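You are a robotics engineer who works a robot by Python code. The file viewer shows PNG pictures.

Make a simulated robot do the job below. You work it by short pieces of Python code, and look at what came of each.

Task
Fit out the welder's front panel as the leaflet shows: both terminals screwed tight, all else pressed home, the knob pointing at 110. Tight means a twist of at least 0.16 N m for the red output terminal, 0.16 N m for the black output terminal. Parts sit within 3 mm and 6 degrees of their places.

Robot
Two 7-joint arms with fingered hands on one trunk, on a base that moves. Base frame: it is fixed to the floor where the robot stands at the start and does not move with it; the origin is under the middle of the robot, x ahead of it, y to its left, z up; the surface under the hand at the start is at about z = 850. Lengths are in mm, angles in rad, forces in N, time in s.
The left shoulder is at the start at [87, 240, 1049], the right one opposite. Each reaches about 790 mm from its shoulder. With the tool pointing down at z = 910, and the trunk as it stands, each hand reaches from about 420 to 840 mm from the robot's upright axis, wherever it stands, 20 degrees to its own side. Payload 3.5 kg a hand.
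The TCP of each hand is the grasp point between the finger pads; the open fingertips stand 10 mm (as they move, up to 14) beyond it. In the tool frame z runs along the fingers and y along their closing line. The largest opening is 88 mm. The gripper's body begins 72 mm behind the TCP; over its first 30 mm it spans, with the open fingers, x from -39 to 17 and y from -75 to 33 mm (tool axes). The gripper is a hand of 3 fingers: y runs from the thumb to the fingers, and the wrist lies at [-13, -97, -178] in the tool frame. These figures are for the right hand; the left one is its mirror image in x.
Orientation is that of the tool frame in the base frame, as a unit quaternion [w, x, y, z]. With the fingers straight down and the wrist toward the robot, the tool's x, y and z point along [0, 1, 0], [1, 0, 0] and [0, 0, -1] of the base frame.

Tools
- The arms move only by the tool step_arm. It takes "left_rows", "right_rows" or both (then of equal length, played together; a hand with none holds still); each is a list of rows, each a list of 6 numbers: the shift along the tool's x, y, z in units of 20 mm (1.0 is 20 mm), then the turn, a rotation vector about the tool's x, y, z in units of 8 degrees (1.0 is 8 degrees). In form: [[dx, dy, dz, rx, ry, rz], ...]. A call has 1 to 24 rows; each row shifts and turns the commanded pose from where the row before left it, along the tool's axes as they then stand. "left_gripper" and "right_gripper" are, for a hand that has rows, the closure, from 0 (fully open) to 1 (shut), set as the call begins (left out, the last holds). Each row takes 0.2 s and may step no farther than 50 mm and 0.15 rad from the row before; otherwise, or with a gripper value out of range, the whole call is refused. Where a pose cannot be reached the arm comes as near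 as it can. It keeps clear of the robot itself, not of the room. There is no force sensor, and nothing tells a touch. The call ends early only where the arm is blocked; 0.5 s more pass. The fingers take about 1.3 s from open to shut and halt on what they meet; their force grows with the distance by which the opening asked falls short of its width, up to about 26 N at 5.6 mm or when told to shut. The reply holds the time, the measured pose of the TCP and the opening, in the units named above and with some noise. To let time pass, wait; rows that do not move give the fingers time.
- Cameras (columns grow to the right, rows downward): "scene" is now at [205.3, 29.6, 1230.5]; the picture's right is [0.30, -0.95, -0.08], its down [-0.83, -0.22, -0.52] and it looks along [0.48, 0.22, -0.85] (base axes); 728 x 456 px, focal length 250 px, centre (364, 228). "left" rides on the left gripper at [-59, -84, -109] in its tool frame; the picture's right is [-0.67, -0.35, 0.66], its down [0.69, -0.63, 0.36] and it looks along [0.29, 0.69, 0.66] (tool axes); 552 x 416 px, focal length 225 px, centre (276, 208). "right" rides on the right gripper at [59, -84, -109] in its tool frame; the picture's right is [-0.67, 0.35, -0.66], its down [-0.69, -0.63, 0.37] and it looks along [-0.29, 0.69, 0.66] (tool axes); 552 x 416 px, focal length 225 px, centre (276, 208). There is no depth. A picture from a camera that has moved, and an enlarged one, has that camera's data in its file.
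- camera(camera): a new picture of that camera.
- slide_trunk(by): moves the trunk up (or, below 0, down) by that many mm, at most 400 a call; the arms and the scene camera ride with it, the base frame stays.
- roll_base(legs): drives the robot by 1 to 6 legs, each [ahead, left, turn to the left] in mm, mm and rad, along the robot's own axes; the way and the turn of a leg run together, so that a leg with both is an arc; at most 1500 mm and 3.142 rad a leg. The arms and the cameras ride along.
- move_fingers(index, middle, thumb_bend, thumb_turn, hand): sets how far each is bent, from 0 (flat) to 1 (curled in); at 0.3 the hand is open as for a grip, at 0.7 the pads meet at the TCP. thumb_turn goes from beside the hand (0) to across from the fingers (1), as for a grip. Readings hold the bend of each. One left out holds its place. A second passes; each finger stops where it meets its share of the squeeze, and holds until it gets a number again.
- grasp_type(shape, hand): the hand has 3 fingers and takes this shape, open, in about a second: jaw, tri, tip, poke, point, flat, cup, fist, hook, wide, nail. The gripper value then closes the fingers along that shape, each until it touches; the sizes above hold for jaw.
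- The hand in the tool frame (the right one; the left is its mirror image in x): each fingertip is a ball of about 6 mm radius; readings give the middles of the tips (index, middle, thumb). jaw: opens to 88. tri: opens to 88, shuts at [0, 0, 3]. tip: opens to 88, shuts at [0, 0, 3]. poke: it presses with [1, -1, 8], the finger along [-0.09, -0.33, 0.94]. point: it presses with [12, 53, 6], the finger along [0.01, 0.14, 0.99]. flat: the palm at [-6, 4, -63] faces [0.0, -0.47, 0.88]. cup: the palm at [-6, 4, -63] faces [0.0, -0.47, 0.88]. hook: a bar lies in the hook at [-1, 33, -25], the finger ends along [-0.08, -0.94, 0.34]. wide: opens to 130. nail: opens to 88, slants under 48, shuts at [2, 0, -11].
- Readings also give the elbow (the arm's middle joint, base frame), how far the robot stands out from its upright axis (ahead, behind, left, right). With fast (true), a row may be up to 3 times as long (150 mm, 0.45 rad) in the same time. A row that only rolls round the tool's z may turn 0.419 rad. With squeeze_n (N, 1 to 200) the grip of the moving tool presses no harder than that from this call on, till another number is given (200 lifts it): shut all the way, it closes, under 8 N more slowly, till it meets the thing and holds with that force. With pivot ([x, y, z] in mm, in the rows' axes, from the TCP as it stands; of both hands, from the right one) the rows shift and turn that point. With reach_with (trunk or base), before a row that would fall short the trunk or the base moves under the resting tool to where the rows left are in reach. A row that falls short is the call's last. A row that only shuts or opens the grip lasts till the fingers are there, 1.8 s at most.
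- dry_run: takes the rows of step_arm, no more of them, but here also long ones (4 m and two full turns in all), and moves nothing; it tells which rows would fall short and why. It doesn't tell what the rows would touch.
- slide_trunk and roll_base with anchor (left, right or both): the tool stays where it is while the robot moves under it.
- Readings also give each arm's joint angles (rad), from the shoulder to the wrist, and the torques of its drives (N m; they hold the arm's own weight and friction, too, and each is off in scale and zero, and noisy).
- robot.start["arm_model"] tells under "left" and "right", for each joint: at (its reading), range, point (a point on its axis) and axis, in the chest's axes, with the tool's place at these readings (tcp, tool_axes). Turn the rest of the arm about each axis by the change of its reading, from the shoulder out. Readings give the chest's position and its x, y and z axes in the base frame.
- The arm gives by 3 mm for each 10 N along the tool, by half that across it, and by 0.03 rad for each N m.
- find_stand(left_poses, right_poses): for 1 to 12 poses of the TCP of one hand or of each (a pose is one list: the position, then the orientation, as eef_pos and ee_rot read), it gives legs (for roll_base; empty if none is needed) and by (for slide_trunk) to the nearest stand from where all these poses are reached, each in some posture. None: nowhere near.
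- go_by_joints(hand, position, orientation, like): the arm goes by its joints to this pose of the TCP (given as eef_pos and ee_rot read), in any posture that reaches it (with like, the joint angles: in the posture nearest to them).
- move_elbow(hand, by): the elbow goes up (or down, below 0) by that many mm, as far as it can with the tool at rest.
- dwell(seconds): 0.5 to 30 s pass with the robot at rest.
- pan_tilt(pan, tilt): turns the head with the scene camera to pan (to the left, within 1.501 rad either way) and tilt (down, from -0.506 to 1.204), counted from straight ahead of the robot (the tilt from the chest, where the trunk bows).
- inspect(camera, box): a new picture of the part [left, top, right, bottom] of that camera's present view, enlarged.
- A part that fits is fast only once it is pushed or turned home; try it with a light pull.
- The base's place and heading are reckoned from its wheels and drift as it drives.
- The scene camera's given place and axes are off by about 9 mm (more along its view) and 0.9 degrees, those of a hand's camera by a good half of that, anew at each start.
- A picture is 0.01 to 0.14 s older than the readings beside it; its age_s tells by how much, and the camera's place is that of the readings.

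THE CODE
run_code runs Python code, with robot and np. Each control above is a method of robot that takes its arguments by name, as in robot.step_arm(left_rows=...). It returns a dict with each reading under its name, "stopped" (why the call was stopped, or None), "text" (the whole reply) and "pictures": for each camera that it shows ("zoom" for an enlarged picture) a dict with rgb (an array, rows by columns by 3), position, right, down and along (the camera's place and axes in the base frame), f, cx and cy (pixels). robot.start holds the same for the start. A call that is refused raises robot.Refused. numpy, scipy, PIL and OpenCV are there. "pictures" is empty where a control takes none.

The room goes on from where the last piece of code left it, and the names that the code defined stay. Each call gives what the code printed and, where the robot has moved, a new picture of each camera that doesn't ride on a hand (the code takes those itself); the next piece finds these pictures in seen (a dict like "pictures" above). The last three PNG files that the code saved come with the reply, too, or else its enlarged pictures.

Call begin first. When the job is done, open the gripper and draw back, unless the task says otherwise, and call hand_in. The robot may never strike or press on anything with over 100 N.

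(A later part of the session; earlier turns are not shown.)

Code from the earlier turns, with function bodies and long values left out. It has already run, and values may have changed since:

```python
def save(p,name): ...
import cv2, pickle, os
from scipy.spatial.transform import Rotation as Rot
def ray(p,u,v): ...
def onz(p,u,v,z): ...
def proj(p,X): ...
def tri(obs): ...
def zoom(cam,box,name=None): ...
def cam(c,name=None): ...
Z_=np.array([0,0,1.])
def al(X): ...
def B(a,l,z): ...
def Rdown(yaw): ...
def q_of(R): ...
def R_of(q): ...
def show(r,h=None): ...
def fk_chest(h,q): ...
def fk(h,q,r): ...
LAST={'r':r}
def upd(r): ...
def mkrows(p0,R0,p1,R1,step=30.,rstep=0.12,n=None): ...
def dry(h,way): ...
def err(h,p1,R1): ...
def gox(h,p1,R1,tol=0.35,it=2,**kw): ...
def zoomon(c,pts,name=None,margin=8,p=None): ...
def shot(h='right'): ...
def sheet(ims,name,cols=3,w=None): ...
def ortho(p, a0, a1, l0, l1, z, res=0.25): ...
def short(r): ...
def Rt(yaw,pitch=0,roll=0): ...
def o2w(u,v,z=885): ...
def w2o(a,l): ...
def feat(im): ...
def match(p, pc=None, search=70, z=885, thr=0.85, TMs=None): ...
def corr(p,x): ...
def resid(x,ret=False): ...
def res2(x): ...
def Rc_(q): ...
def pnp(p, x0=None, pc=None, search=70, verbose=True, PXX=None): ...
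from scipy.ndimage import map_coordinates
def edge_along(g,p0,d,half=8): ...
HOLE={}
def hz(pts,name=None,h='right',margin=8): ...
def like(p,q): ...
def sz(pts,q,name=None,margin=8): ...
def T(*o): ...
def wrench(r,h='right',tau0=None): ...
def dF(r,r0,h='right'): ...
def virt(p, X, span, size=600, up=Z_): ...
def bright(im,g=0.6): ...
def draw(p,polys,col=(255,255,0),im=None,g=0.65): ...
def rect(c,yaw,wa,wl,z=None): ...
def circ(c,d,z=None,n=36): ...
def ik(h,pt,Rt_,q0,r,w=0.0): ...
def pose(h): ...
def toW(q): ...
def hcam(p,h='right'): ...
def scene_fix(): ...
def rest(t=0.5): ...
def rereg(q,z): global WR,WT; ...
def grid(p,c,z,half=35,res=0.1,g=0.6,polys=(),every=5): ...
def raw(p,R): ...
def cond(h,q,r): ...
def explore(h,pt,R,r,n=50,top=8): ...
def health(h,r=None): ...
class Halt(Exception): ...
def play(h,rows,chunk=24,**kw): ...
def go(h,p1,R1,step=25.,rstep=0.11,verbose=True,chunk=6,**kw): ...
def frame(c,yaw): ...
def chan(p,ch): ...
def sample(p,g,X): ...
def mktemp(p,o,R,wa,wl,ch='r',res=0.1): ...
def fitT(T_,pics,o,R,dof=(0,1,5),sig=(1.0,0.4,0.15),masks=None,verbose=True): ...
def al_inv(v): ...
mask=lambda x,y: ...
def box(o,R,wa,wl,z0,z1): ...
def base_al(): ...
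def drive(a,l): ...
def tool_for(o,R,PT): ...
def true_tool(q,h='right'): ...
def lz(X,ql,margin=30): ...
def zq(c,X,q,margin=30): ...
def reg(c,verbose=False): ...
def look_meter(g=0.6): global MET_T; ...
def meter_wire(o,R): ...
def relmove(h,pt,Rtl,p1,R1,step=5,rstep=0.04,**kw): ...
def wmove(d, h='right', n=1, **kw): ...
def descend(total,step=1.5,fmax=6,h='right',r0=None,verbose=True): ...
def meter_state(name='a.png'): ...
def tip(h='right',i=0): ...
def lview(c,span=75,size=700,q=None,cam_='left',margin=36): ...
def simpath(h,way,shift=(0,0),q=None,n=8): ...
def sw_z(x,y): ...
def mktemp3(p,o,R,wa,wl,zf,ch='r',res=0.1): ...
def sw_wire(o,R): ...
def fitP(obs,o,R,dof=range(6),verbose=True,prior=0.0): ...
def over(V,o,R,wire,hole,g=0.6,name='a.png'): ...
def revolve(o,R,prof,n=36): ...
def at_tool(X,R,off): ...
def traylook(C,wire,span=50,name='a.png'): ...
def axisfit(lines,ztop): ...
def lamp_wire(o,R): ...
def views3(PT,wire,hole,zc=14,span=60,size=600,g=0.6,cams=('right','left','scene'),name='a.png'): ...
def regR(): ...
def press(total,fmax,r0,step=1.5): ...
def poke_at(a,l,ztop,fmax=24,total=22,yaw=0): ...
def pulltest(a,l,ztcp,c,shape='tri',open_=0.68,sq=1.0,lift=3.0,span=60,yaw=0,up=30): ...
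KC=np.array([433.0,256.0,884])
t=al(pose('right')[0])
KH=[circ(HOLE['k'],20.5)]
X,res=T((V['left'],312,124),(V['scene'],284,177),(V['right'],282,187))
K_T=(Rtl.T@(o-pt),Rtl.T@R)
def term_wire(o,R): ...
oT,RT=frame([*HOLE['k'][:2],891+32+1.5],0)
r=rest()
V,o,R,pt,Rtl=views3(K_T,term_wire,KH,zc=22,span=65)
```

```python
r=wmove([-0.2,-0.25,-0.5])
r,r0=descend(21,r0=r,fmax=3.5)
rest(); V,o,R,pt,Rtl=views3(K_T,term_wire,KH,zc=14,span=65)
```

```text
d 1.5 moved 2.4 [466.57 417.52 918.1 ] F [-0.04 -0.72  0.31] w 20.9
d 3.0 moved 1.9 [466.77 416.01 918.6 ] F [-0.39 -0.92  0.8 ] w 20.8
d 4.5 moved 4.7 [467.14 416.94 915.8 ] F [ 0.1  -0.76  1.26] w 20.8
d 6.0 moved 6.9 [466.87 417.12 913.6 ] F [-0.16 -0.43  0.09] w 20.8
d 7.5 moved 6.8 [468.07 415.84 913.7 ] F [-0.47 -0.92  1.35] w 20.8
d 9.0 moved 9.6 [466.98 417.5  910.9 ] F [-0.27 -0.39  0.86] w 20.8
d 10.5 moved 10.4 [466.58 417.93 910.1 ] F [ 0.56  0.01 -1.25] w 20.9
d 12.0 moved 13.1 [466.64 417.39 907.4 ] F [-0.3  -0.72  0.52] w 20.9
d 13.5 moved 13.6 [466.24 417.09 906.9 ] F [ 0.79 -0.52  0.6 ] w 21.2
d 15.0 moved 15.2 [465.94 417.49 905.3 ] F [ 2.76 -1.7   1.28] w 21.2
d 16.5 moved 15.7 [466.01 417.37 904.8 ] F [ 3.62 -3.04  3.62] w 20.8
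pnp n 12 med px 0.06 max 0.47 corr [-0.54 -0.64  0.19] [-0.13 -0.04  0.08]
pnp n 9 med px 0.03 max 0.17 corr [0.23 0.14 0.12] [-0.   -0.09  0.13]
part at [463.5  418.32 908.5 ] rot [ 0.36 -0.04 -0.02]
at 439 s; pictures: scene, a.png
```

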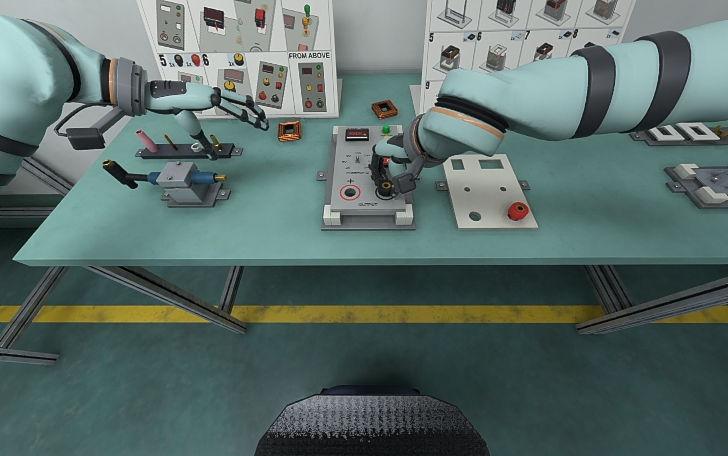

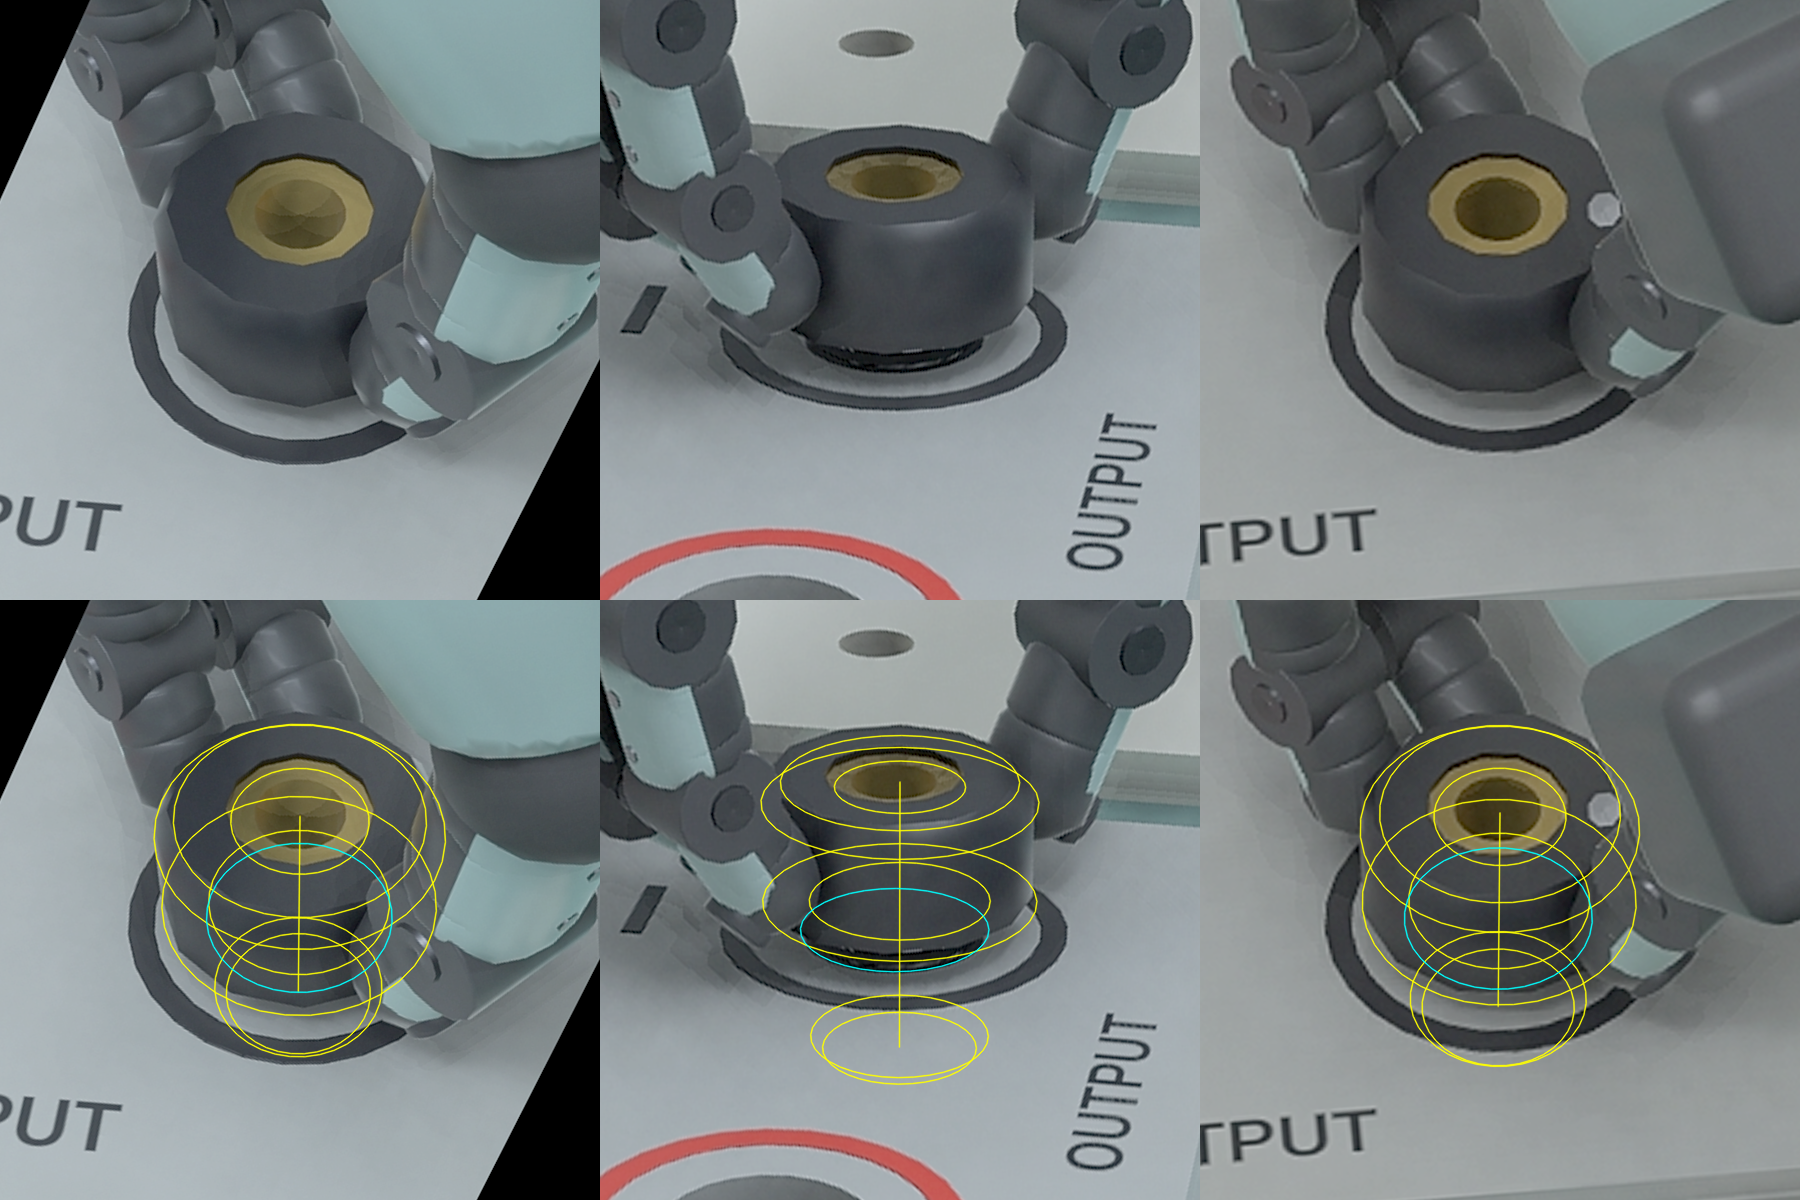

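```python
def brass(p,c,z,half=11,res=0.08):
    im=ortho(p,c[0]-half,c[0]+half,c[1]-half,c[1]+half,z,res); hsv=cv2.cvtColor(cv2.GaussianBlur(im,(0,0),1.2),cv2.COLOR_RGB2HSV)
    m=((hsv[...,0]>14)&(hsv[...,0]<38)&(hsv[...,1]>70)&(hsv[...,2]>25)).astype('uint8')
    m=cv2.morphologyEx(m,cv2.MORPH_CLOSE,np.ones((5,5),'uint8'))
    cs_,_=cv2.findContours(m,cv2.RETR_EXTERNAL,cv2.CHAIN_APPROX_NONE)
    if not cs_: return None
    C=max(cs_,key=lambda k:cv2.contourArea(cv2.convexHull(k))); m=np.zeros_like(m); cv2.fillPoly(m,[cv2.convexHull(C)],1)
    M=cv2.moments(m); u,v=M['m10']/M['m00'],M['m01']/M['m00']
    th=np.linspace(0,2*np.pi,360,endpoint=False); rr=np.arange(0,half/res-2,0.5); mf=cv2.GaussianBlur(m.astype('float32'),(0,0),1)
    rad=map_coordinates(mf,[v-np.outer(np.cos(th),rr),u-np.outer(np.sin(th),rr)],order=1).sum(1)*0.5*res
    h12=(rad*np.exp(12j*th)).mean()*2
    return dict(c=np.array([c[0]+half-v*res,c[1]+half-u*res,z]),ang=np.degrees(np.angle(h12))/12,amp=abs(h12),r=rad.mean(),im=im)
def tstate(k,zg,verbose=True):
    c=HOLE[k]; qr=regR(); ql=reg('left'); X=B(c[0],c[1],zg)
    pr=zq('right',X,qr,30); pl=zq('left',X,ql,22)
    br=brass(pr,c,zg); bl=brass(pl,c,zg,half=14)
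    pt,Rtl=true_tool(qr); yaw=np.degrees(np.arctan2(al(Rtl[:,1])[1],al(Rtl[:,1])[0]))
    zr=zl_=np.nan
    def zat(p,b):
        o,d=ray(p,*proj(p,B(*b['c']))); t=((B(*c)-o)[:2]@d[:2])/(d[:2]@d[:2]); return (o+t*d)[2]
    if br: zr=zat(pr,br)
    if bl: zl_=zat(pl,bl)
    s=dict(zr=zr,zl=zl_,ang=br['ang'],amp=br['amp'],yaw=yaw,pt=pt,Rtl=Rtl,pr=pr,pl=pl,br=br,bl=bl)
    if verbose: print('yaw %.1f part ang %.1f (amp %.2f, r %.1f) rel %.1f | brass z right %.2f left %.2f (r %.1f)| tcp'%(yaw,br['ang'],br['amp'],br['r'],(br['ang']-yaw)%30,zr,zl_,bl['r'] if bl else 0),al(pt),'axis in tool',(Rtl.T@(B(c[0],c[1],al(pt)[2])-pt))[:2])
    return s
def turnrows(pt,Rtl,c,dyaw,dz,n):
    rows=[];p,R=pt,Rtl; cc=np.r_[B(*c)[:2],0]
    for i in range(1,n+1):
        Q=Rot.from_rotvec([0,0,dyaw*i/n]).as_matrix(); p1=Q@(pt-cc)+cc+Z_*dz*i/n; R1=Q@Rtl
        rows+=mkrows(p,R,p1,R1,n=1); p,R=p1,R1
    return rows
s=tstate('k',909)
for i in range(4):
    r=play('right',turnrows(s['pt'],s['Rtl'],HOLE['k'],-0.45,-0.15,4)); r=rest(); print(r['right_joint torques'],r['right_fingertips'],'%.2f %.2f'%health('right'))
    s=tstate('k',s['zl'])
c=B(*HOLE['k'])+10*Z_
sheet([bright(virt(s['pr'],c,50,500)['rgb']),bright(virt(s['pl'],c,50,500)['rgb']),bright(s['br']['im']),bright(s['bl']['im'])],'a.png',cols=2)
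```

```text
yaw 34.2 part ang 7.4 (amp 0.07, r 7.2) rel 3.2 | brass z right 908.72 left 909.08 (r 6.6)| tcp [465.88 417.19 905.21] axis in tool [ 2.05 -0.8 ]
[10.08, 1.89, 5.93, -0.34, 0.31, -0.06, 0.04] [[7.1, 17.7, 3.8], [-7.2, 14.6, 2.5], [-0.5, -18.4, 1.1]] 0.38 0.44
yaw 8.4 part ang 12.2 (amp 0.07, r 7.2) rel 3.7 | brass z right 908.90 left 908.89 (r 6.6)| tcp [464.95 416.58 905.33] axis in tool [ 1.97 -0.6 ]
[10.97, 3.43, 6.44, -2.41, -0.42, -0.45, 0.16] [[7.1, 17.7, 3.8], [-7.2, 14.6, 2.5], [-0.5, -18.4, 1.1]] 0.44 0.44
yaw -17.2 part ang -14.7 (amp 0.07, r 7.2) rel 2.6 | brass z right 908.74 left 908.77 (r 6.6)| tcp [464.36 416.01 905.16] axis in tool [ 2.24 -1.01]
[10.54, 4.13, 5.62, -2.0, -0.05, 0.14, 0.01] [[7.1, 17.3, 3.0], [-7.2, 14.6, 2.5], [-0.5, -18.4, 1.1]] 0.44 0.53
yaw -42.9 part ang -10.8 (amp 0.07, r 7.1) rel 2.1 | brass z right 908.47 left 908.69 (r 6.7)| tcp [463.11 415.69 904.94] axis in tool [ 2.67 -1.17]
[11.32, 5.28, 5.3, -2.53, -0.11, 0.06, 0.02] [[7.4, 17.0, 3.1], [-8.0, 15.2, 3.5], [-0.5, -18.4, 1.1]] 0.39 0.65
yaw -68.7 part ang -4.8 (amp 0.06, r 7.1) rel 3.9 | brass z right 908.43 left 908.05 (r 3.1)| tcp [462.37 416.57 904.89] axis in tool [ 2.26 -1.13]
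at 446 s; pictures: scene, a.png
```

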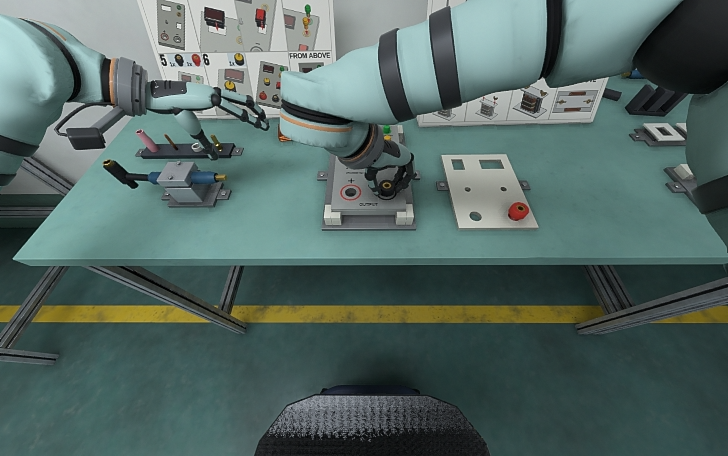

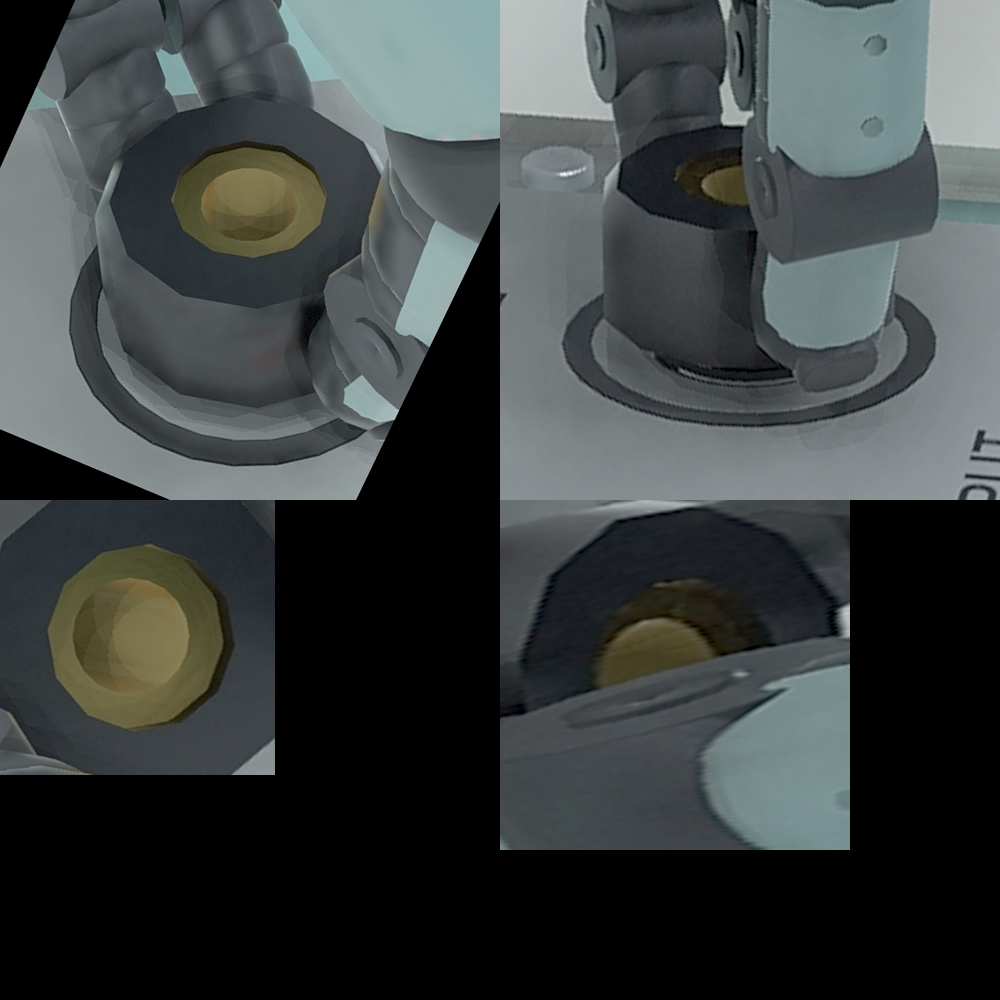

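```python
def regrip(k,s,ztop,yaw0=0.55,sq=10,off=(0.6,-1.2)):
    c=HOLE[k]
    r=play('right',[[0]*6],grip=0.52,squeeze_n=sq)
    pt,Rtl=true_tool(regR()); yaw=np.arctan2(al(Rtl[:,1])[1],al(Rtl[:,1])[0])
    rows=turnrows(pt,Rtl,c,yaw0-yaw,0.5,int(np.ceil(abs(yaw0-yaw)/0.14))+1); r=play('right',rows); rest()
    R1=Rt(yaw0); p1=B(c[0],c[1],max(ztop-4.2,901.7))-R1@np.array([*off,0])
    for i in range(2):
        pt,Rtl=true_tool(regR())
        if np.linalg.norm(pt-p1)<0.6 and np.linalg.norm(Rot.from_matrix(Rtl.T@R1).as_rotvec())<0.008: break
        relmove('right',pt,Rtl,p1,R1); rest()
    r=play('right',[[0]*6],grip=1.0,squeeze_n=sq); r=rest()
    return r
def stroke(k,s,total=-1.9,parts=2,pitch=1.5,extra=0.25):
    S=[s]
    for i in range(parts):
        d=total/parts; r=play('right',turnrows(s['pt'],s['Rtl'],HOLE[k],d,d/6.283*pitch-(extra if i==0 else 0),int(np.ceil(abs(d)/0.12)))); r=rest()
        s=tstate(k,s['zr']); S.append(s)
    return S
for j in range(3):
    r=regrip('k',s,s['zr']+0.6); print('grip w',r['right_width'],r['right_fingertips'],'%.2f %.2f'%health('right'))
    s=tstate('k',s['zr']); S=stroke('k',s); s=S[-1]
c=B(*HOLE['k'])+10*Z_
sheet([bright(virt(x['pl'],c,50,500)['rgb']) for x in S],'a.png')
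```

```text
grip w 21.2 [[7.9, 16.0, 4.4], [-6.2, 15.1, 3.5], [0.8, -20.7, 2.3]] 0.31 0.47
yaw 31.4 part ang -5.3 (amp 0.07, r 7.2) rel 23.3 | brass z right 908.25 left 908.68 (r 6.6)| tcp [466.08 419.15 905.06] axis in tool [ 0.45 -2.09]
yaw -22.9 part ang 0.9 (amp 0.07, r 7.2) rel 23.8 | brass z right 908.21 left 908.34 (r 6.6)| tcp [465.34 416.82 904.73] axis in tool [ 1.  -1.8]
yaw -77.2 part ang 7.9 (amp 0.06, r 7.2) rel 25.2 | brass z right 908.02 left 908.06 (r 0.8)| tcp [463.74 415.75 904.66] axis in tool [ 0.91 -2.56]
grip w 20.0 [[8.0, 16.5, 4.4], [-8.2, 15.9, 4.7], [-0.2, -19.5, 2.9]] 0.31 0.46
yaw 31.4 part ang 8.1 (amp 0.07, r 7.2) rel 6.6 | brass z right 907.82 left 908.22 (r 6.6)| tcp [465.57 418.88 904.35] axis in tool [ 0.41 -1.51]
yaw -23.0 part ang -10.7 (amp 0.07, r 7.2) rel 12.3 | brass z right 907.82 left 907.88 (r 6.6)| tcp [465.21 417.92 904.  ] axis in tool [ 0.04 -1.26]
yaw -77.1 part ang -4.1 (amp 0.07, r 7.2) rel 12.9 | brass z right 907.62 left 907.66 (r 0.1)| tcp [464.41 417.15 904.1 ] axis in tool [-0.05 -1.34]
grip w 23.5 [[7.0, 17.3, 3.0], [-6.6, 16.4, 3.4], [-0.1, -18.9, 2.6]] 0.31 0.45
yaw 31.4 part ang -4.7 (amp 0.07, r 7.1) rel 23.9 | brass z right 907.35 left 907.73 (r 6.6)| tcp [464.97 418.42 903.57] axis in tool [ 0.49 -0.76]
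yaw -23.1 part ang 3.3 (amp 0.06, r 7.2) rel 26.4 | brass z right 907.38 left 907.46 (r 6.6)| tcp [464.56 417.5  904.02] axis in tool [ 0.67 -0.83]
yaw -77.6 part ang 6.8 (amp 0.06, r 7.1) rel 24.3 | brass z right 907.10 left nan (r 0.0)| tcp [463.13 417.76 903.9 ] axis in tool [ 1.06 -0.47]
at 485 s; pictures: scene, a.png
```

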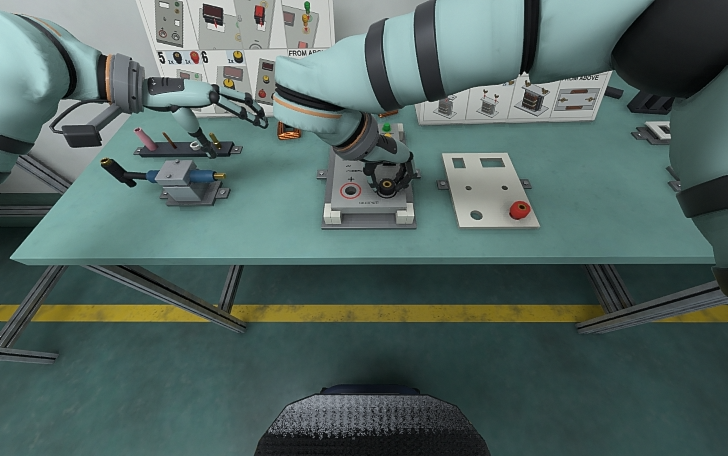

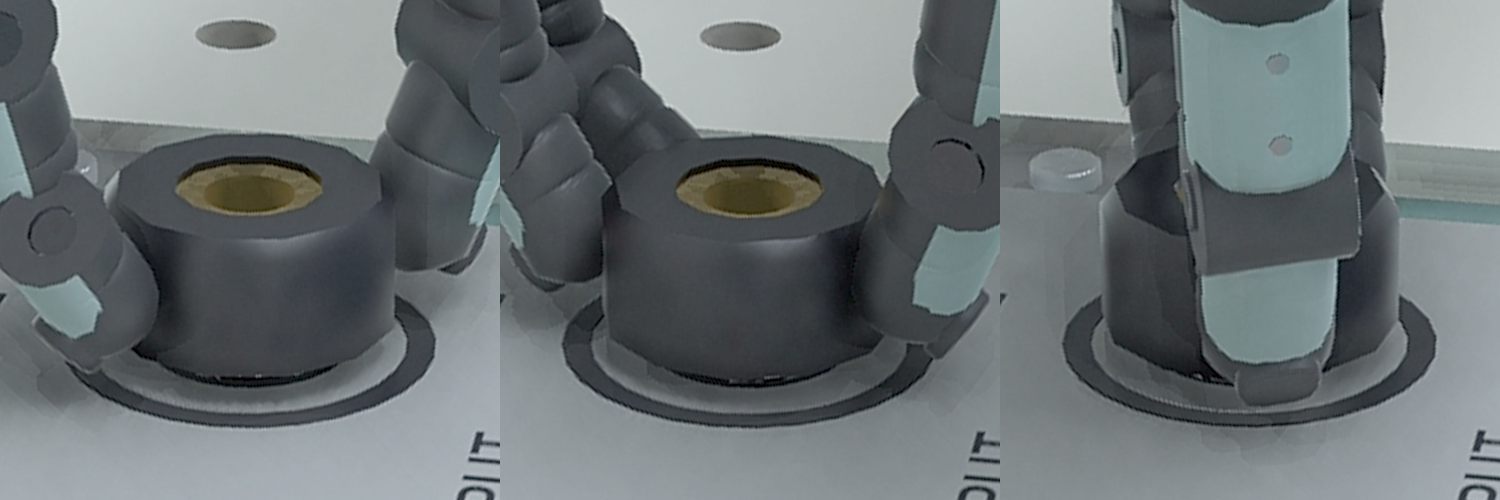

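```python
def slip(S):
    return [round(((b['ang']-b['yaw'])-(a['ang']-a['yaw'])+15)%30-15,1) for a,b in zip(S,S[1:])]
for j in range(4):
    r=regrip('k',s,s['zr']+0.6); print('grip w',r['right_width'],'%.2f %.2f'%health('right'))
    s=tstate('k',s['zr']); S=stroke('k',s,parts=3,extra=0.4); s=S[-1]; print('slip',slip(S))
    if sum(slip(S))>12: break
c=B(*HOLE['k'])+10*Z_
sheet([bright(virt(x['pl'],c,50,500)['rgb']) for x in S[:3]],'a.png')
```

```text
grip w 22.8 0.31 0.46
yaw 31.2 part ang 6.3 (amp 0.07, r 7.2) rel 5.0 | brass z right 906.95 left 907.26 (r 6.6)| tcp [466.03 419.38 903.94] axis in tool [ 0.22 -2.16]
yaw -4.9 part ang 4.8 (amp 0.07, r 7.2) rel 9.7 | brass z right 907.08 left 907.11 (r 6.7)| tcp [466.55 417.91 903.85] axis in tool [ 0.32 -2.53]
yaw -41.1 part ang -0.3 (amp 0.07, r 7.2) rel 10.8 | brass z right 906.84 left 907.03 (r 6.7)| tcp [465.84 416.59 904.07] axis in tool [ 0.23 -2.56]
yaw -77.5 part ang -5.6 (amp 0.07, r 7.2) rel 11.9 | brass z right 906.72 left nan (r 0.0)| tcp [464.53 415.48 903.82] axis in tool [ 0.19 -2.99]
slip [np.float64(4.6), np.float64(1.1), np.float64(1.1)]
grip w 23.8 0.31 0.47
yaw 31.8 part ang -6.2 (amp 0.07, r 7.2) rel 22.0 | brass z right 906.49 left 906.84 (r 6.6)| tcp [466.28 417.89 902.87] axis in tool [ 1.64 -1.59]
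yaw -4.5 part ang -10.5 (amp 0.07, r 7.2) rel 24.1 | brass z right 906.62 left 906.63 (r 6.6)| tcp [465.82 416.94 903.01] axis in tool [ 1.36 -1.87]
yaw -40.9 part ang -14.8 (amp 0.06, r 7.1) rel 26.0 | brass z right 906.33 left 906.54 (r 6.7)| tcp [464.38 415.96 902.51] axis in tool [ 1.67 -1.86]
yaw -77.1 part ang 10.1 (amp 0.06, r 7.1) rel 27.2 | brass z right 906.23 left 906.41 (r 2.4)| tcp [462.25 416.33 902.51] axis in tool [ 2.24 -1.66]
slip [np.float64(2.1), np.float64(2.0), np.float64(1.1)]
grip w 24.5 0.31 0.46
yaw 31.8 part ang 9.9 (amp 0.07, r 7.2) rel 8.1 | brass z right 906.09 left 906.37 (r 6.6)| tcp [465.95 419.24 902.51] axis in tool [ 0.31 -2.02]
yaw -4.4 part ang 8.2 (amp 0.07, r 7.2) rel 12.6 | brass z right 906.19 left 906.24 (r 6.6)| tcp [466.46 418.42 902.38] axis in tool [-0.16 -2.39]
yaw -40.6 part ang 2.6 (amp 0.07, r 7.1) rel 13.2 | brass z right 905.91 left 906.15 (r 6.7)| tcp [466.19 416.81 902.2 ] axis in tool [-0.14 -2.68]
yaw -77.3 part ang -2.6 (amp 0.07, r 7.2) rel 14.7 | brass z right 905.87 left 905.85 (r 0.7)| tcp [464.35 415.35 902.74] axis in tool [ 0.4  -3.08]
slip [np.float64(4.6), np.float64(0.6), np.float64(1.5)]
grip w 22.8 0.30 0.46
yaw 31.5 part ang -3.0 (amp 0.07, r 7.2) rel 25.5 | brass z right 905.64 left 905.95 (r 6.6)| tcp [466.17 418.64 902.  ] axis in tool [ 0.93 -1.89]
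yaw -4.4 part ang -8.0 (amp 0.07, r 7.2) rel 26.4 | brass z right 905.78 left 905.78 (r 6.6)| tcp [465.86 417.15 902.4 ] axis in tool [ 1.15 -1.89]
yaw -40.9 part ang -13.7 (amp 0.07, r 7.2) rel 27.3 | brass z right 905.51 left 905.66 (r 6.7)| tcp [464.89 415.99 902.16] axis in tool [ 1.32 -2.23]
yaw -77.4 part ang 8.9 (amp 0.06, r 7.2) rel 26.3 | brass z right 905.39 left 905.43 (r 1.1)| tcp [463.63 415.99 902.01] axis in tool [ 0.96 -2.3 ]
slip [np.float64(0.9), np.float64(0.8), np.float64(-1.0)]
at 549 s; pictures: scene, a.png
```

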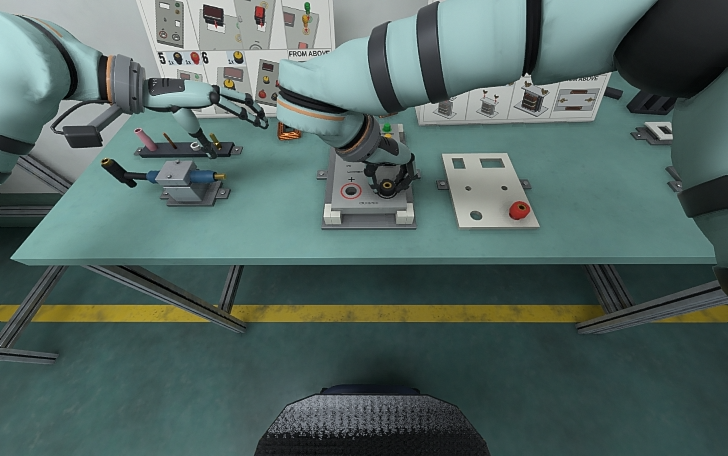

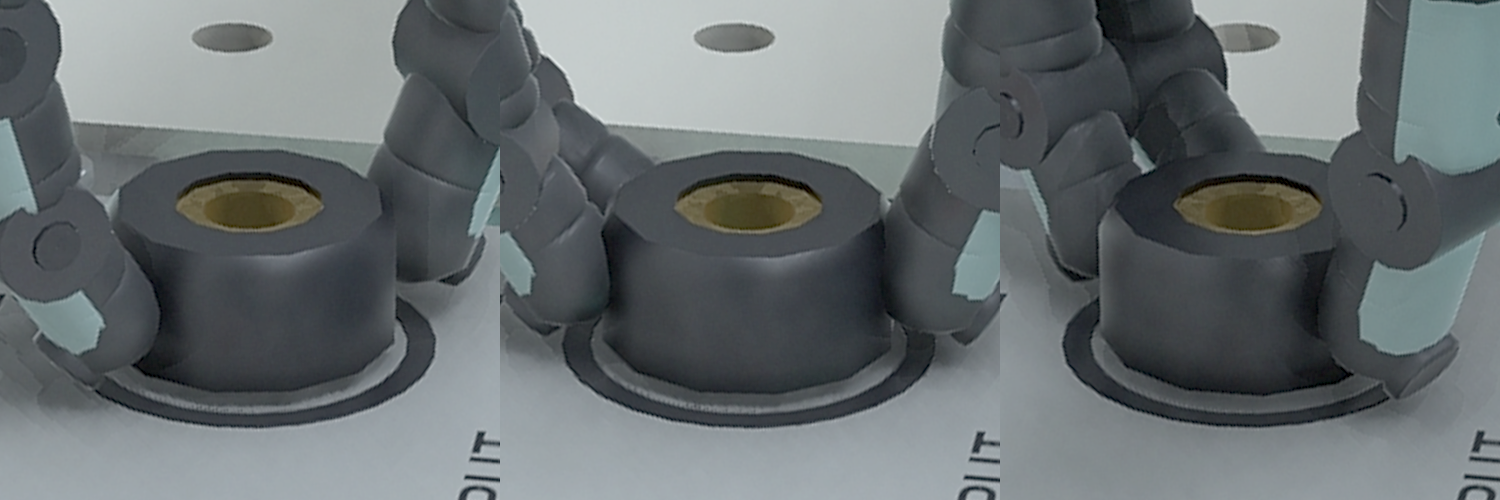

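```python
def wr6(r,r0,k):
    p,R,pts,axs=fk('right',r['right_joint angles'],r)
    J=np.vstack([np.cross(axs,(p-pts)/1000).T,axs.T]); dt=np.array(r['right_joint torques'])-np.array(r0['right_joint torques'])
    W=np.array([1/.5]*4+[1/.04]*3); reg_=np.diag([1/6,1/6,1/6,1/.06,1/.06,1/2.])
    x=np.linalg.lstsq(np.vstack([J.T*W[:,None],reg_]),np.r_[-dt*W,np.zeros(6)],rcond=None)[0]
    return al(x[:3]),al(x[3:])
def fine(k,s,n=9,d=-0.21,base=None,maxlag=25,pitch=1.5,extra=0.4):
    S=[s]; s['r']=LAST['r']; lag=0
    for i in range(n):
        r=play('right',turnrows(s['pt'],s['Rtl'],HOLE[k],d,d/6.283*pitch-(extra if i==0 else 0),2)); r=rest()
        s=tstate(k,s['zr'],verbose=False); s['r']=r; S.append(s); sl=slip(S[-2:])[0]
        if sl<-6: sl+=30
        lag+=sl
        w=wr6(r,base[i+1]['r'],k) if base and i+1<len(base) else None
        print('yaw %.1f part %.1f lag %.1f z %.2f/%.2f'%(s['yaw'],s['ang'],lag,s['zr'],s['zl']),r['right_joint torques'][4:],np.array(r['right_fingertips'])[:,0],('F %s M %s'%w if w else ''))
        if lag>maxlag: break
    return S,lag
r=regrip('k',s,s['zr']+0.6); s=tstate('k',s['zr']); SB,lag=fine('k',s); s=SB[-1]
if lag<15:
    r=regrip('k',s,s['zr']+0.6); s=tstate('k',s['zr']); S,lag=fine('k',s,base=SB); s=S[-1]
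```

```text
yaw 31.6 part ang 8.6 (amp 0.07, r 7.2) rel 7.0 | brass z right 905.20 left 905.49 (r 6.6)| tcp [465.5  418.57 901.55] axis in tool [ 0.64 -1.29]
yaw 19.4 part 0.4 lag 4.1 z 905.44/905.48 [-0.21, -0.1, 0.02] [ 7.9 -6.4  0.1] 
yaw 7.5 part -12.1 lag 3.4 z 905.39/905.38 [-0.23, -0.2, 0.05] [ 7.9 -6.4  0.9] 
yaw -4.4 part 4.7 lag 2.1 z 905.36/905.33 [-0.32, -0.08, 0.02] [ 7.9 -6.4  0.9] 
yaw -16.6 part -5.2 lag 4.4 z 905.24/905.29 [-0.36, -0.01, 0.03] [ 7.9 -6.4  0. ] 
yaw -28.8 part 12.9 lag 4.8 z 905.14/905.27 [-0.27, 0.05, 0.06] [ 7.9 -6.4  0. ] 
yaw -40.7 part 1.4 lag 5.1 z 905.02/905.22 [-0.6, -0.03, 0.14] [ 7.9 -6.4  0.2] 
yaw -52.9 part -11.6 lag 4.4 z 905.01/905.03 [-0.52, -0.05, 0.14] [ 7.9 -6.4  0.1] 
yaw -65.1 part 6.1 lag 4.2 z 905.00/904.73 [-0.5, -0.04, 0.14] [ 8.3 -7.8  0.1] 
yaw -76.8 part -3.3 lag 6.5 z 905.02/nan [-0.22, 0.19, 0.06] [ 7.2 -7.5 -0.3] 
yaw 31.4 part ang -3.9 (amp 0.07, r 7.2) rel 24.7 | brass z right 904.76 left 905.11 (r 6.7)| tcp [466.27 418.86 901.59] axis in tool [ 0.8  -2.09]
yaw 19.7 part -13.6 lag 1.9 z 905.00/905.01 [-0.4, -0.26, 0.08] [ 7.  -6.8 -0.7] F [ 0.13 -0.38 -2.81] M [-0.01 -0.01  0.02]
yaw 7.6 part 3.4 lag 1.1 z 904.95/904.99 [-0.31, -0.25, 0.05] [ 7.  -6.8 -0.6] F [ 1.46  0.33 -3.65] M [-0.   -0.   -0.01]
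yaw -4.5 part -9.2 lag 0.6 z 904.89/904.88 [-0.51, -0.25, 0.1] [ 7.  -6.9 -0.6] F [ 0.49 -1.07 -2.8 ] M [-0.01 -0.    0.04]
yaw -16.6 part 8.8 lag 0.7 z 904.82/904.85 [-0.47, -0.19, 0.11] [ 7.3 -6.9 -0.6] F [ 0.65 -1.55 -1.99] M [0.   0.01 0.05]
yaw -28.4 part -2.6 lag 1.0 z 904.76/904.81 [-0.43, -0.12, 0.08] [ 7.3 -6.9 -0.6] F [ 0.6  -1.33 -2.64] M [ 0.   -0.   -0.01]
yaw -40.5 part -14.5 lag 1.3 z 904.67/904.82 [-0.54, -0.16, 0.14] [ 7.3 -6.9 -0.6] F [ 1.71 -1.84 -2.84] M [-0.01 -0.   -0.01]
yaw -52.7 part 3.1 lag 1.1 z 904.55/904.46 [-0.59, -0.15, 0.15] [ 7.3 -6.9 -0.6] F [ 0.13 -0.95 -0.97] M [ 0.    0.01 -0.01]
yaw -64.4 part -8.5 lag 1.1 z 904.60/904.41 [-0.5, -0.14, 0.12] [ 7.3 -6.9 -0.6] F [ 0.28 -1.03 -0.98] M [-0.01 -0.   -0.03]
yaw -76.6 part 9.7 lag 1.5 z 904.54/904.65 [-0.41, 0.02, 0.14] [ 7.3 -6.9 -0.6] F [-0.7  -2.05 -2.57] M [-0.   -0.    0.06]
at 589 s; pictures: scene, 1628_zoom.png, 1630_zoom.png, 1632_zoom.png
```

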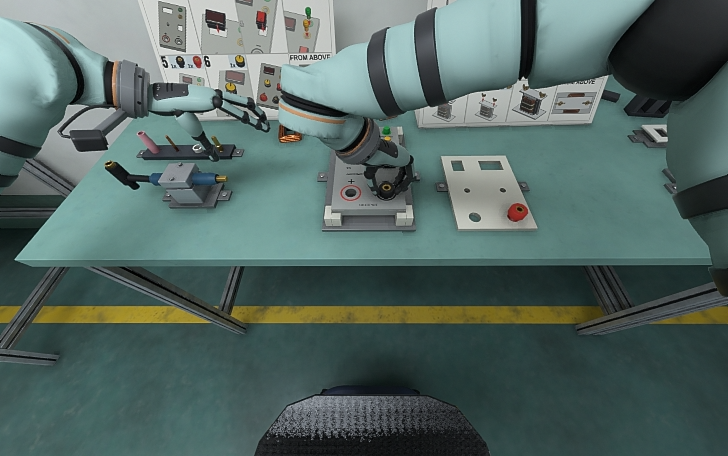

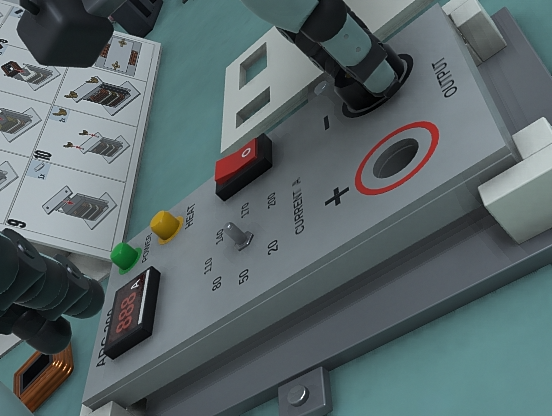

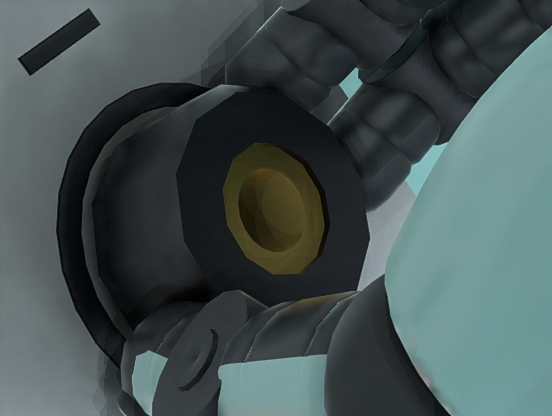

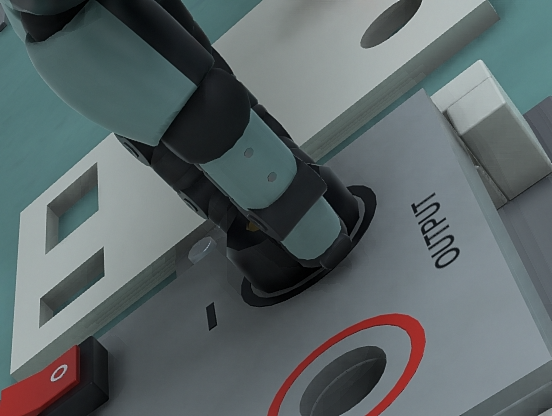

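```python
SB2=S
r=regrip('k',s,s['zr']+0.6); s=tstate('k',s['zr']); S,lag=fine('k',s,base=SB2,maxlag=18,extra=0.5); s=S[-1]
c=B(*HOLE['k'])+10*Z_
sheet([bright(virt(x['pl'],c,50,500)['rgb']) for x in (S[0],S[-1])]+[bright(virt(s['pr'],c,50,500)['rgb'])],'a.png')
```

```text
yaw 31.5 part ang 9.2 (amp 0.07, r 7.1) rel 7.6 | brass z right 904.30 left 904.62 (r 6.6)| tcp [465.62 419.02 901.3 ] axis in tool [ 0.32 -1.63]
yaw 19.5 part 3.5 lag 6.4 z 904.61/904.59 [-0.23, 0.01, 0.0] [ 8.1 -6.3 -2. ] F [-0.46  0.94  2.98] M [ 0.02  0.   -0.01]
yaw 7.7 part -3.2 lag 11.5 z 904.57/904.52 [-0.1, 0.52, 0.02] [ 8.  -8.2 -2. ] F [-1.23  3.6   2.92] M [0.02 0.01 0.14]
yaw -4.1 part -8.1 lag 18.5 z 904.53/904.52 [-0.17, 0.02, 0.2] [ 8.  -6.6 -2. ] F [-0.05  0.36  3.13] M [0.01 0.01 0.17]
at 602 s; pictures: scene, a.png
```

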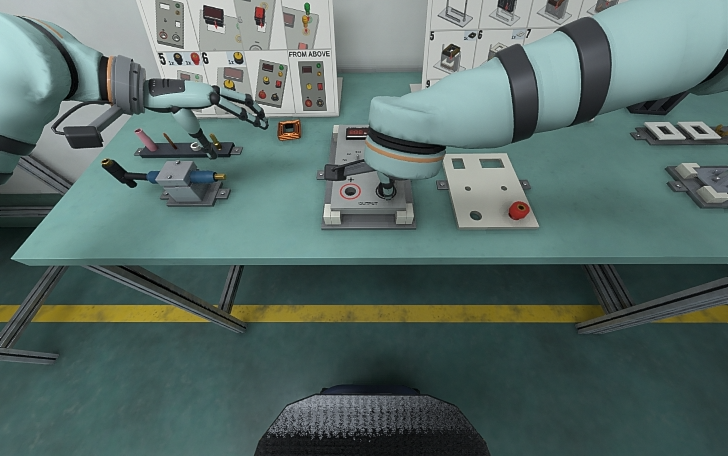

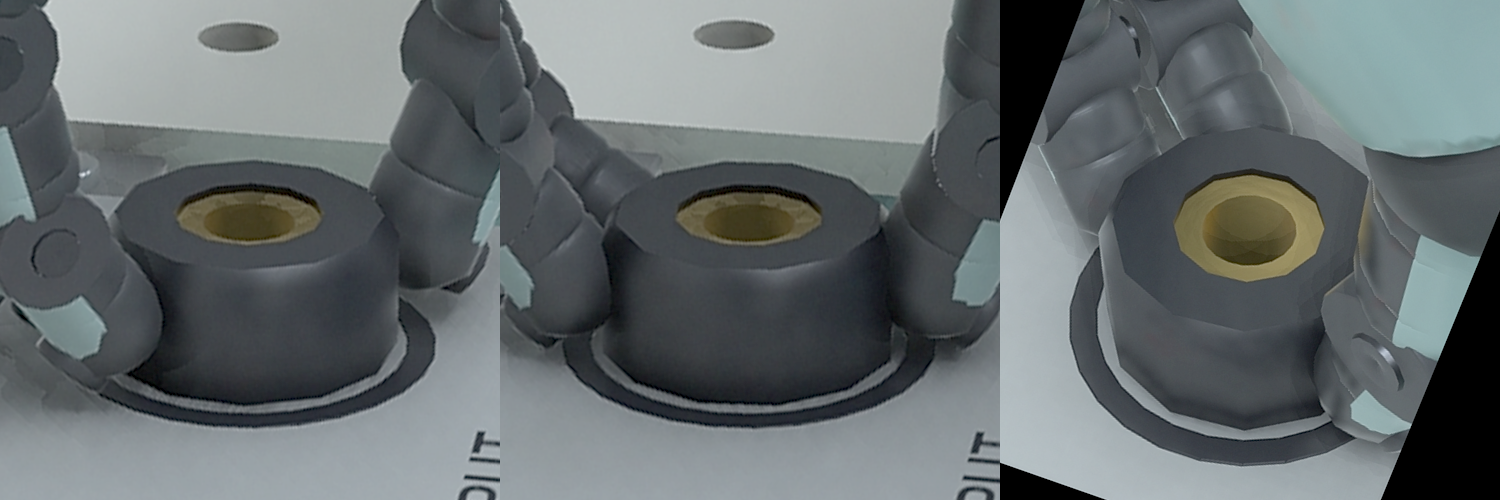

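```python
S2,lag=fine('k',s,n=3,base=SB2[3:],maxlag=40,pitch=0,extra=0); s=S2[-1]
c=B(*HOLE['k'])+10*Z_
sheet([bright(virt(x['pl'],c,50,500)['rgb']) for x in (S2[0],S2[-1])]+[bright(virt(s['pr'],c,50,500)['rgb'])],'a.png')
```

```text
yaw -16.1 part -10.3 lag 9.7 z 904.49/904.55 [-0.45, -0.45, 0.41] [ 7.  -8.3 -2.5] F [-0.71 -3.22  1.78] M [0.   0.   0.27]
yaw -27.7 part 13.9 lag 15.6 z 904.46/904.52 [-0.21, 0.02, 0.35] [ 7.4 -8.3 -4.1] F [-0.73 -0.73  2.9 ] M [0.   0.   0.32]
yaw -40.3 part 13.2 lag 27.4 z 904.36/904.50 [-1.04, -1.07, 0.54] [ 7.  -6.8 -4.2] F [-3.45 -6.22  2.3 ] M [-0.   -0.    0.28]
at 605 s; pictures: scene, a.png
```

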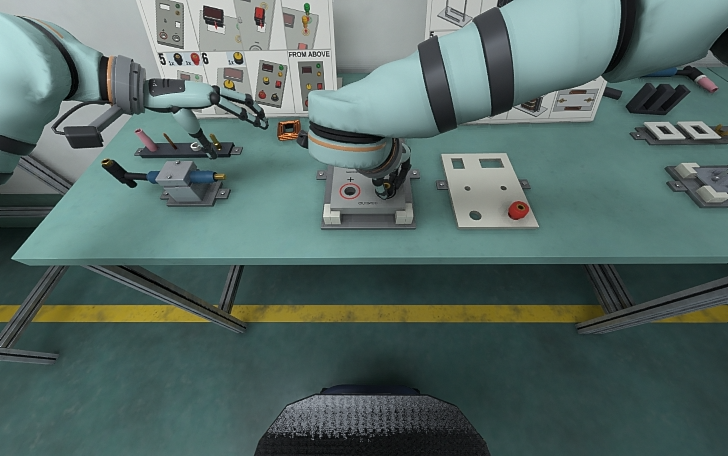

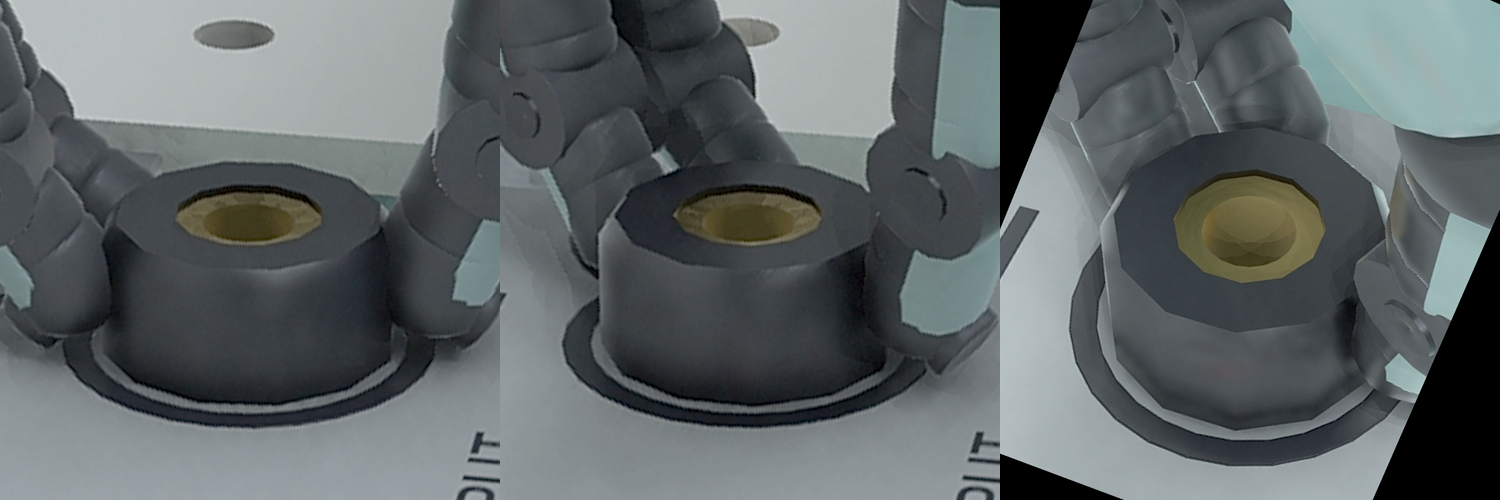

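```python
rb=rest(); r=play('right',[[0]*6],grip=0.52,squeeze_n=10); ra=rest(); print('load before release',*wr6(rb,ra,'k'))
s=tstate('k',s['zr']); KANG=s['ang']
r=wmove([0,0,60],n=4)
r=go('right',B(440,280,970),Rt(-0.6),grip=0.4)
r=go('right',B(434,186,940),Rt(-0.6))
RC=np.array([433.4,186,883.5])
r=gox('right',at_tool(B(RC[0],RC[1],900),Rt(-0.6),[0,-1,0]),Rt(-0.6),step=10); rest(); print(al(pose('right')[0]))
V=traylook(RC,term_wire,70)
```

```text
load before release [-4.45 -7.56  0.87] [-0.01 -0.01  0.32]
yaw -40.5 part ang 13.5 (amp 0.06, r 7.2) rel 24.0 | brass z right 904.41 left 904.65 (r 6.7)| tcp [464.49 415.81 900.74] axis in tool [ 1.73 -2.04]
go [439.29 281.08 972.8 ] err [-0.71  1.08  2.8 ] [ 0.36  0.01 -0.06] w 50.2 t 611.0 cond 0.47 margin 0.31 roll: [4.887, -1.222]
go [436.32 182.94 939.8 ] err [ 2.32 -3.06 -0.2 ] [-0.29  0.14 -0.06] w 50.2 t 612.5 cond 0.44 margin 0.21 roll: [4.887, -1.047]
go [434.53 187.61 901.  ] err [0.3  2.17 1.  ] [ 0.19 -0.18 -0.15] w 50.2 t 614.6
[434.5  187.51 901.  ]
at 615 s; pictures: scene, a.png
```

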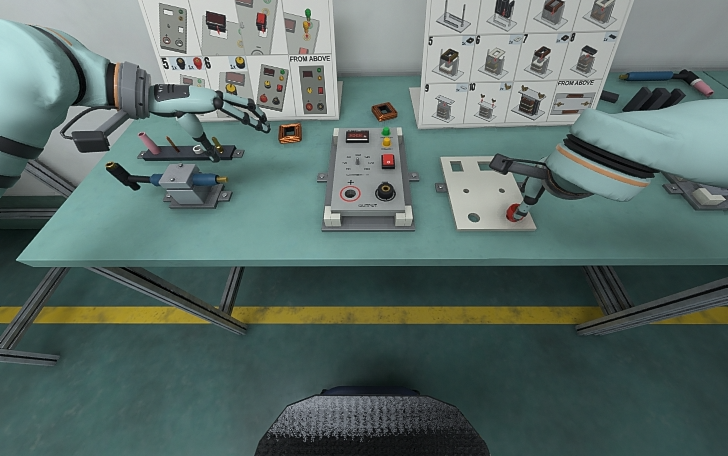

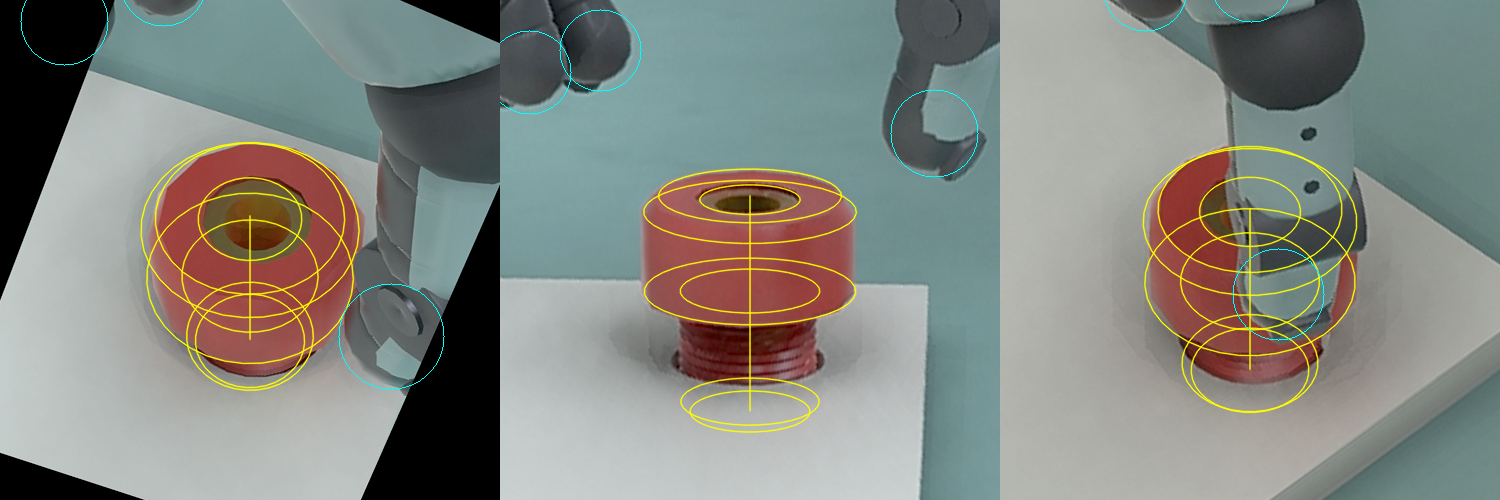

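```python
r=wmove([-1.2,-2.0,879.8-pose('right')[0][2]],n=5)
r=play('right',[[0]*6],grip=1.0,squeeze_n=12); r=rest(); print(r['right_width'],r['right_fingertips'],al(pose('right')[0]))
r=wmove([0,0,16],n=4); r=wmove([0,0,70],n=3); r=rest(); print(r['right_width'],r['right_fingertips'],al(pose('right')[0]))
R_T=(np.array([0.5,-1.3,-3.5]),Rt(0.55).T@frame([0,0,0],0)[1])
r=go('left',B(505,690,980),Rt(-1.2,-0.35))
r=go('right',B(460,400,980),Rt(0.1))
oT,RT=frame([*HOLE['r'][:2],891+32+40],0)
r=go('right',*tool_for(oT,RT,R_T))
oT,RT=frame([*HOLE['r'][:2],891+32+8],0)
r=go('right',*tool_for(oT,RT,R_T),step=8); rest()
RH=[circ(HOLE['r'],20.5)]
V,o,R,pt,Rtl=views3(R_T,term_wire,RH,zc=22,span=65)
```

```text
24.6 [[6.7, 17.3, 3.1], [-6.9, 15.9, 3.1], [0.3, -19.5, 1.8]] [433.62 185.16 879.1 ]
22.0 [[8.3, 15.1, 4.6], [-8.0, 15.3, 3.1], [-1.4, -18.3, 2.3]] [433.57 185.7  966.1 ]
go [507.5  689.61 979.1 ] err [ 2.5  -0.39 -0.9 ] [-0.23 -0.07  0.07] w 87.9 t 622.5 cond 0.34 margin 0.43 roll: [0.698, -2.443]
go [459.99 398.39 977.2 ] err [-0.01 -1.61 -2.8 ] [-0.37  0.44 -0.1 ] w 23.0 t 625.8 cond 0.40 margin 0.45 roll: [5.76, -0.698]
go [465.44 484.8  961.5 ] err [0.29 2.25 2.  ] [ 0.09 -0.64 -0.06] w 22.7 t 627.3 cond 0.33 margin 0.61 roll: [2.094, -0.349]
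go [463.   482.79 926.3 ] err [-2.16  0.24 -1.2 ] [-0.07  0.48 -0.1 ] w 22.7 t 628.6 cond 0.33 margin 0.59 roll: [2.269, -0.524]
pnp: few marks ['-', 'OUT']
pnp n 10 med px 0.05 max 0.32 corr [ 0.26 -1.64  0.27] [-0.25 -0.07  0.13]
pnp: few marks ['140', '170', 'OUT']
part at [461.53 482.13 929.87] rot [0.03 0.55 0.  ]
at 629 s; pictures: scene, a.png
```

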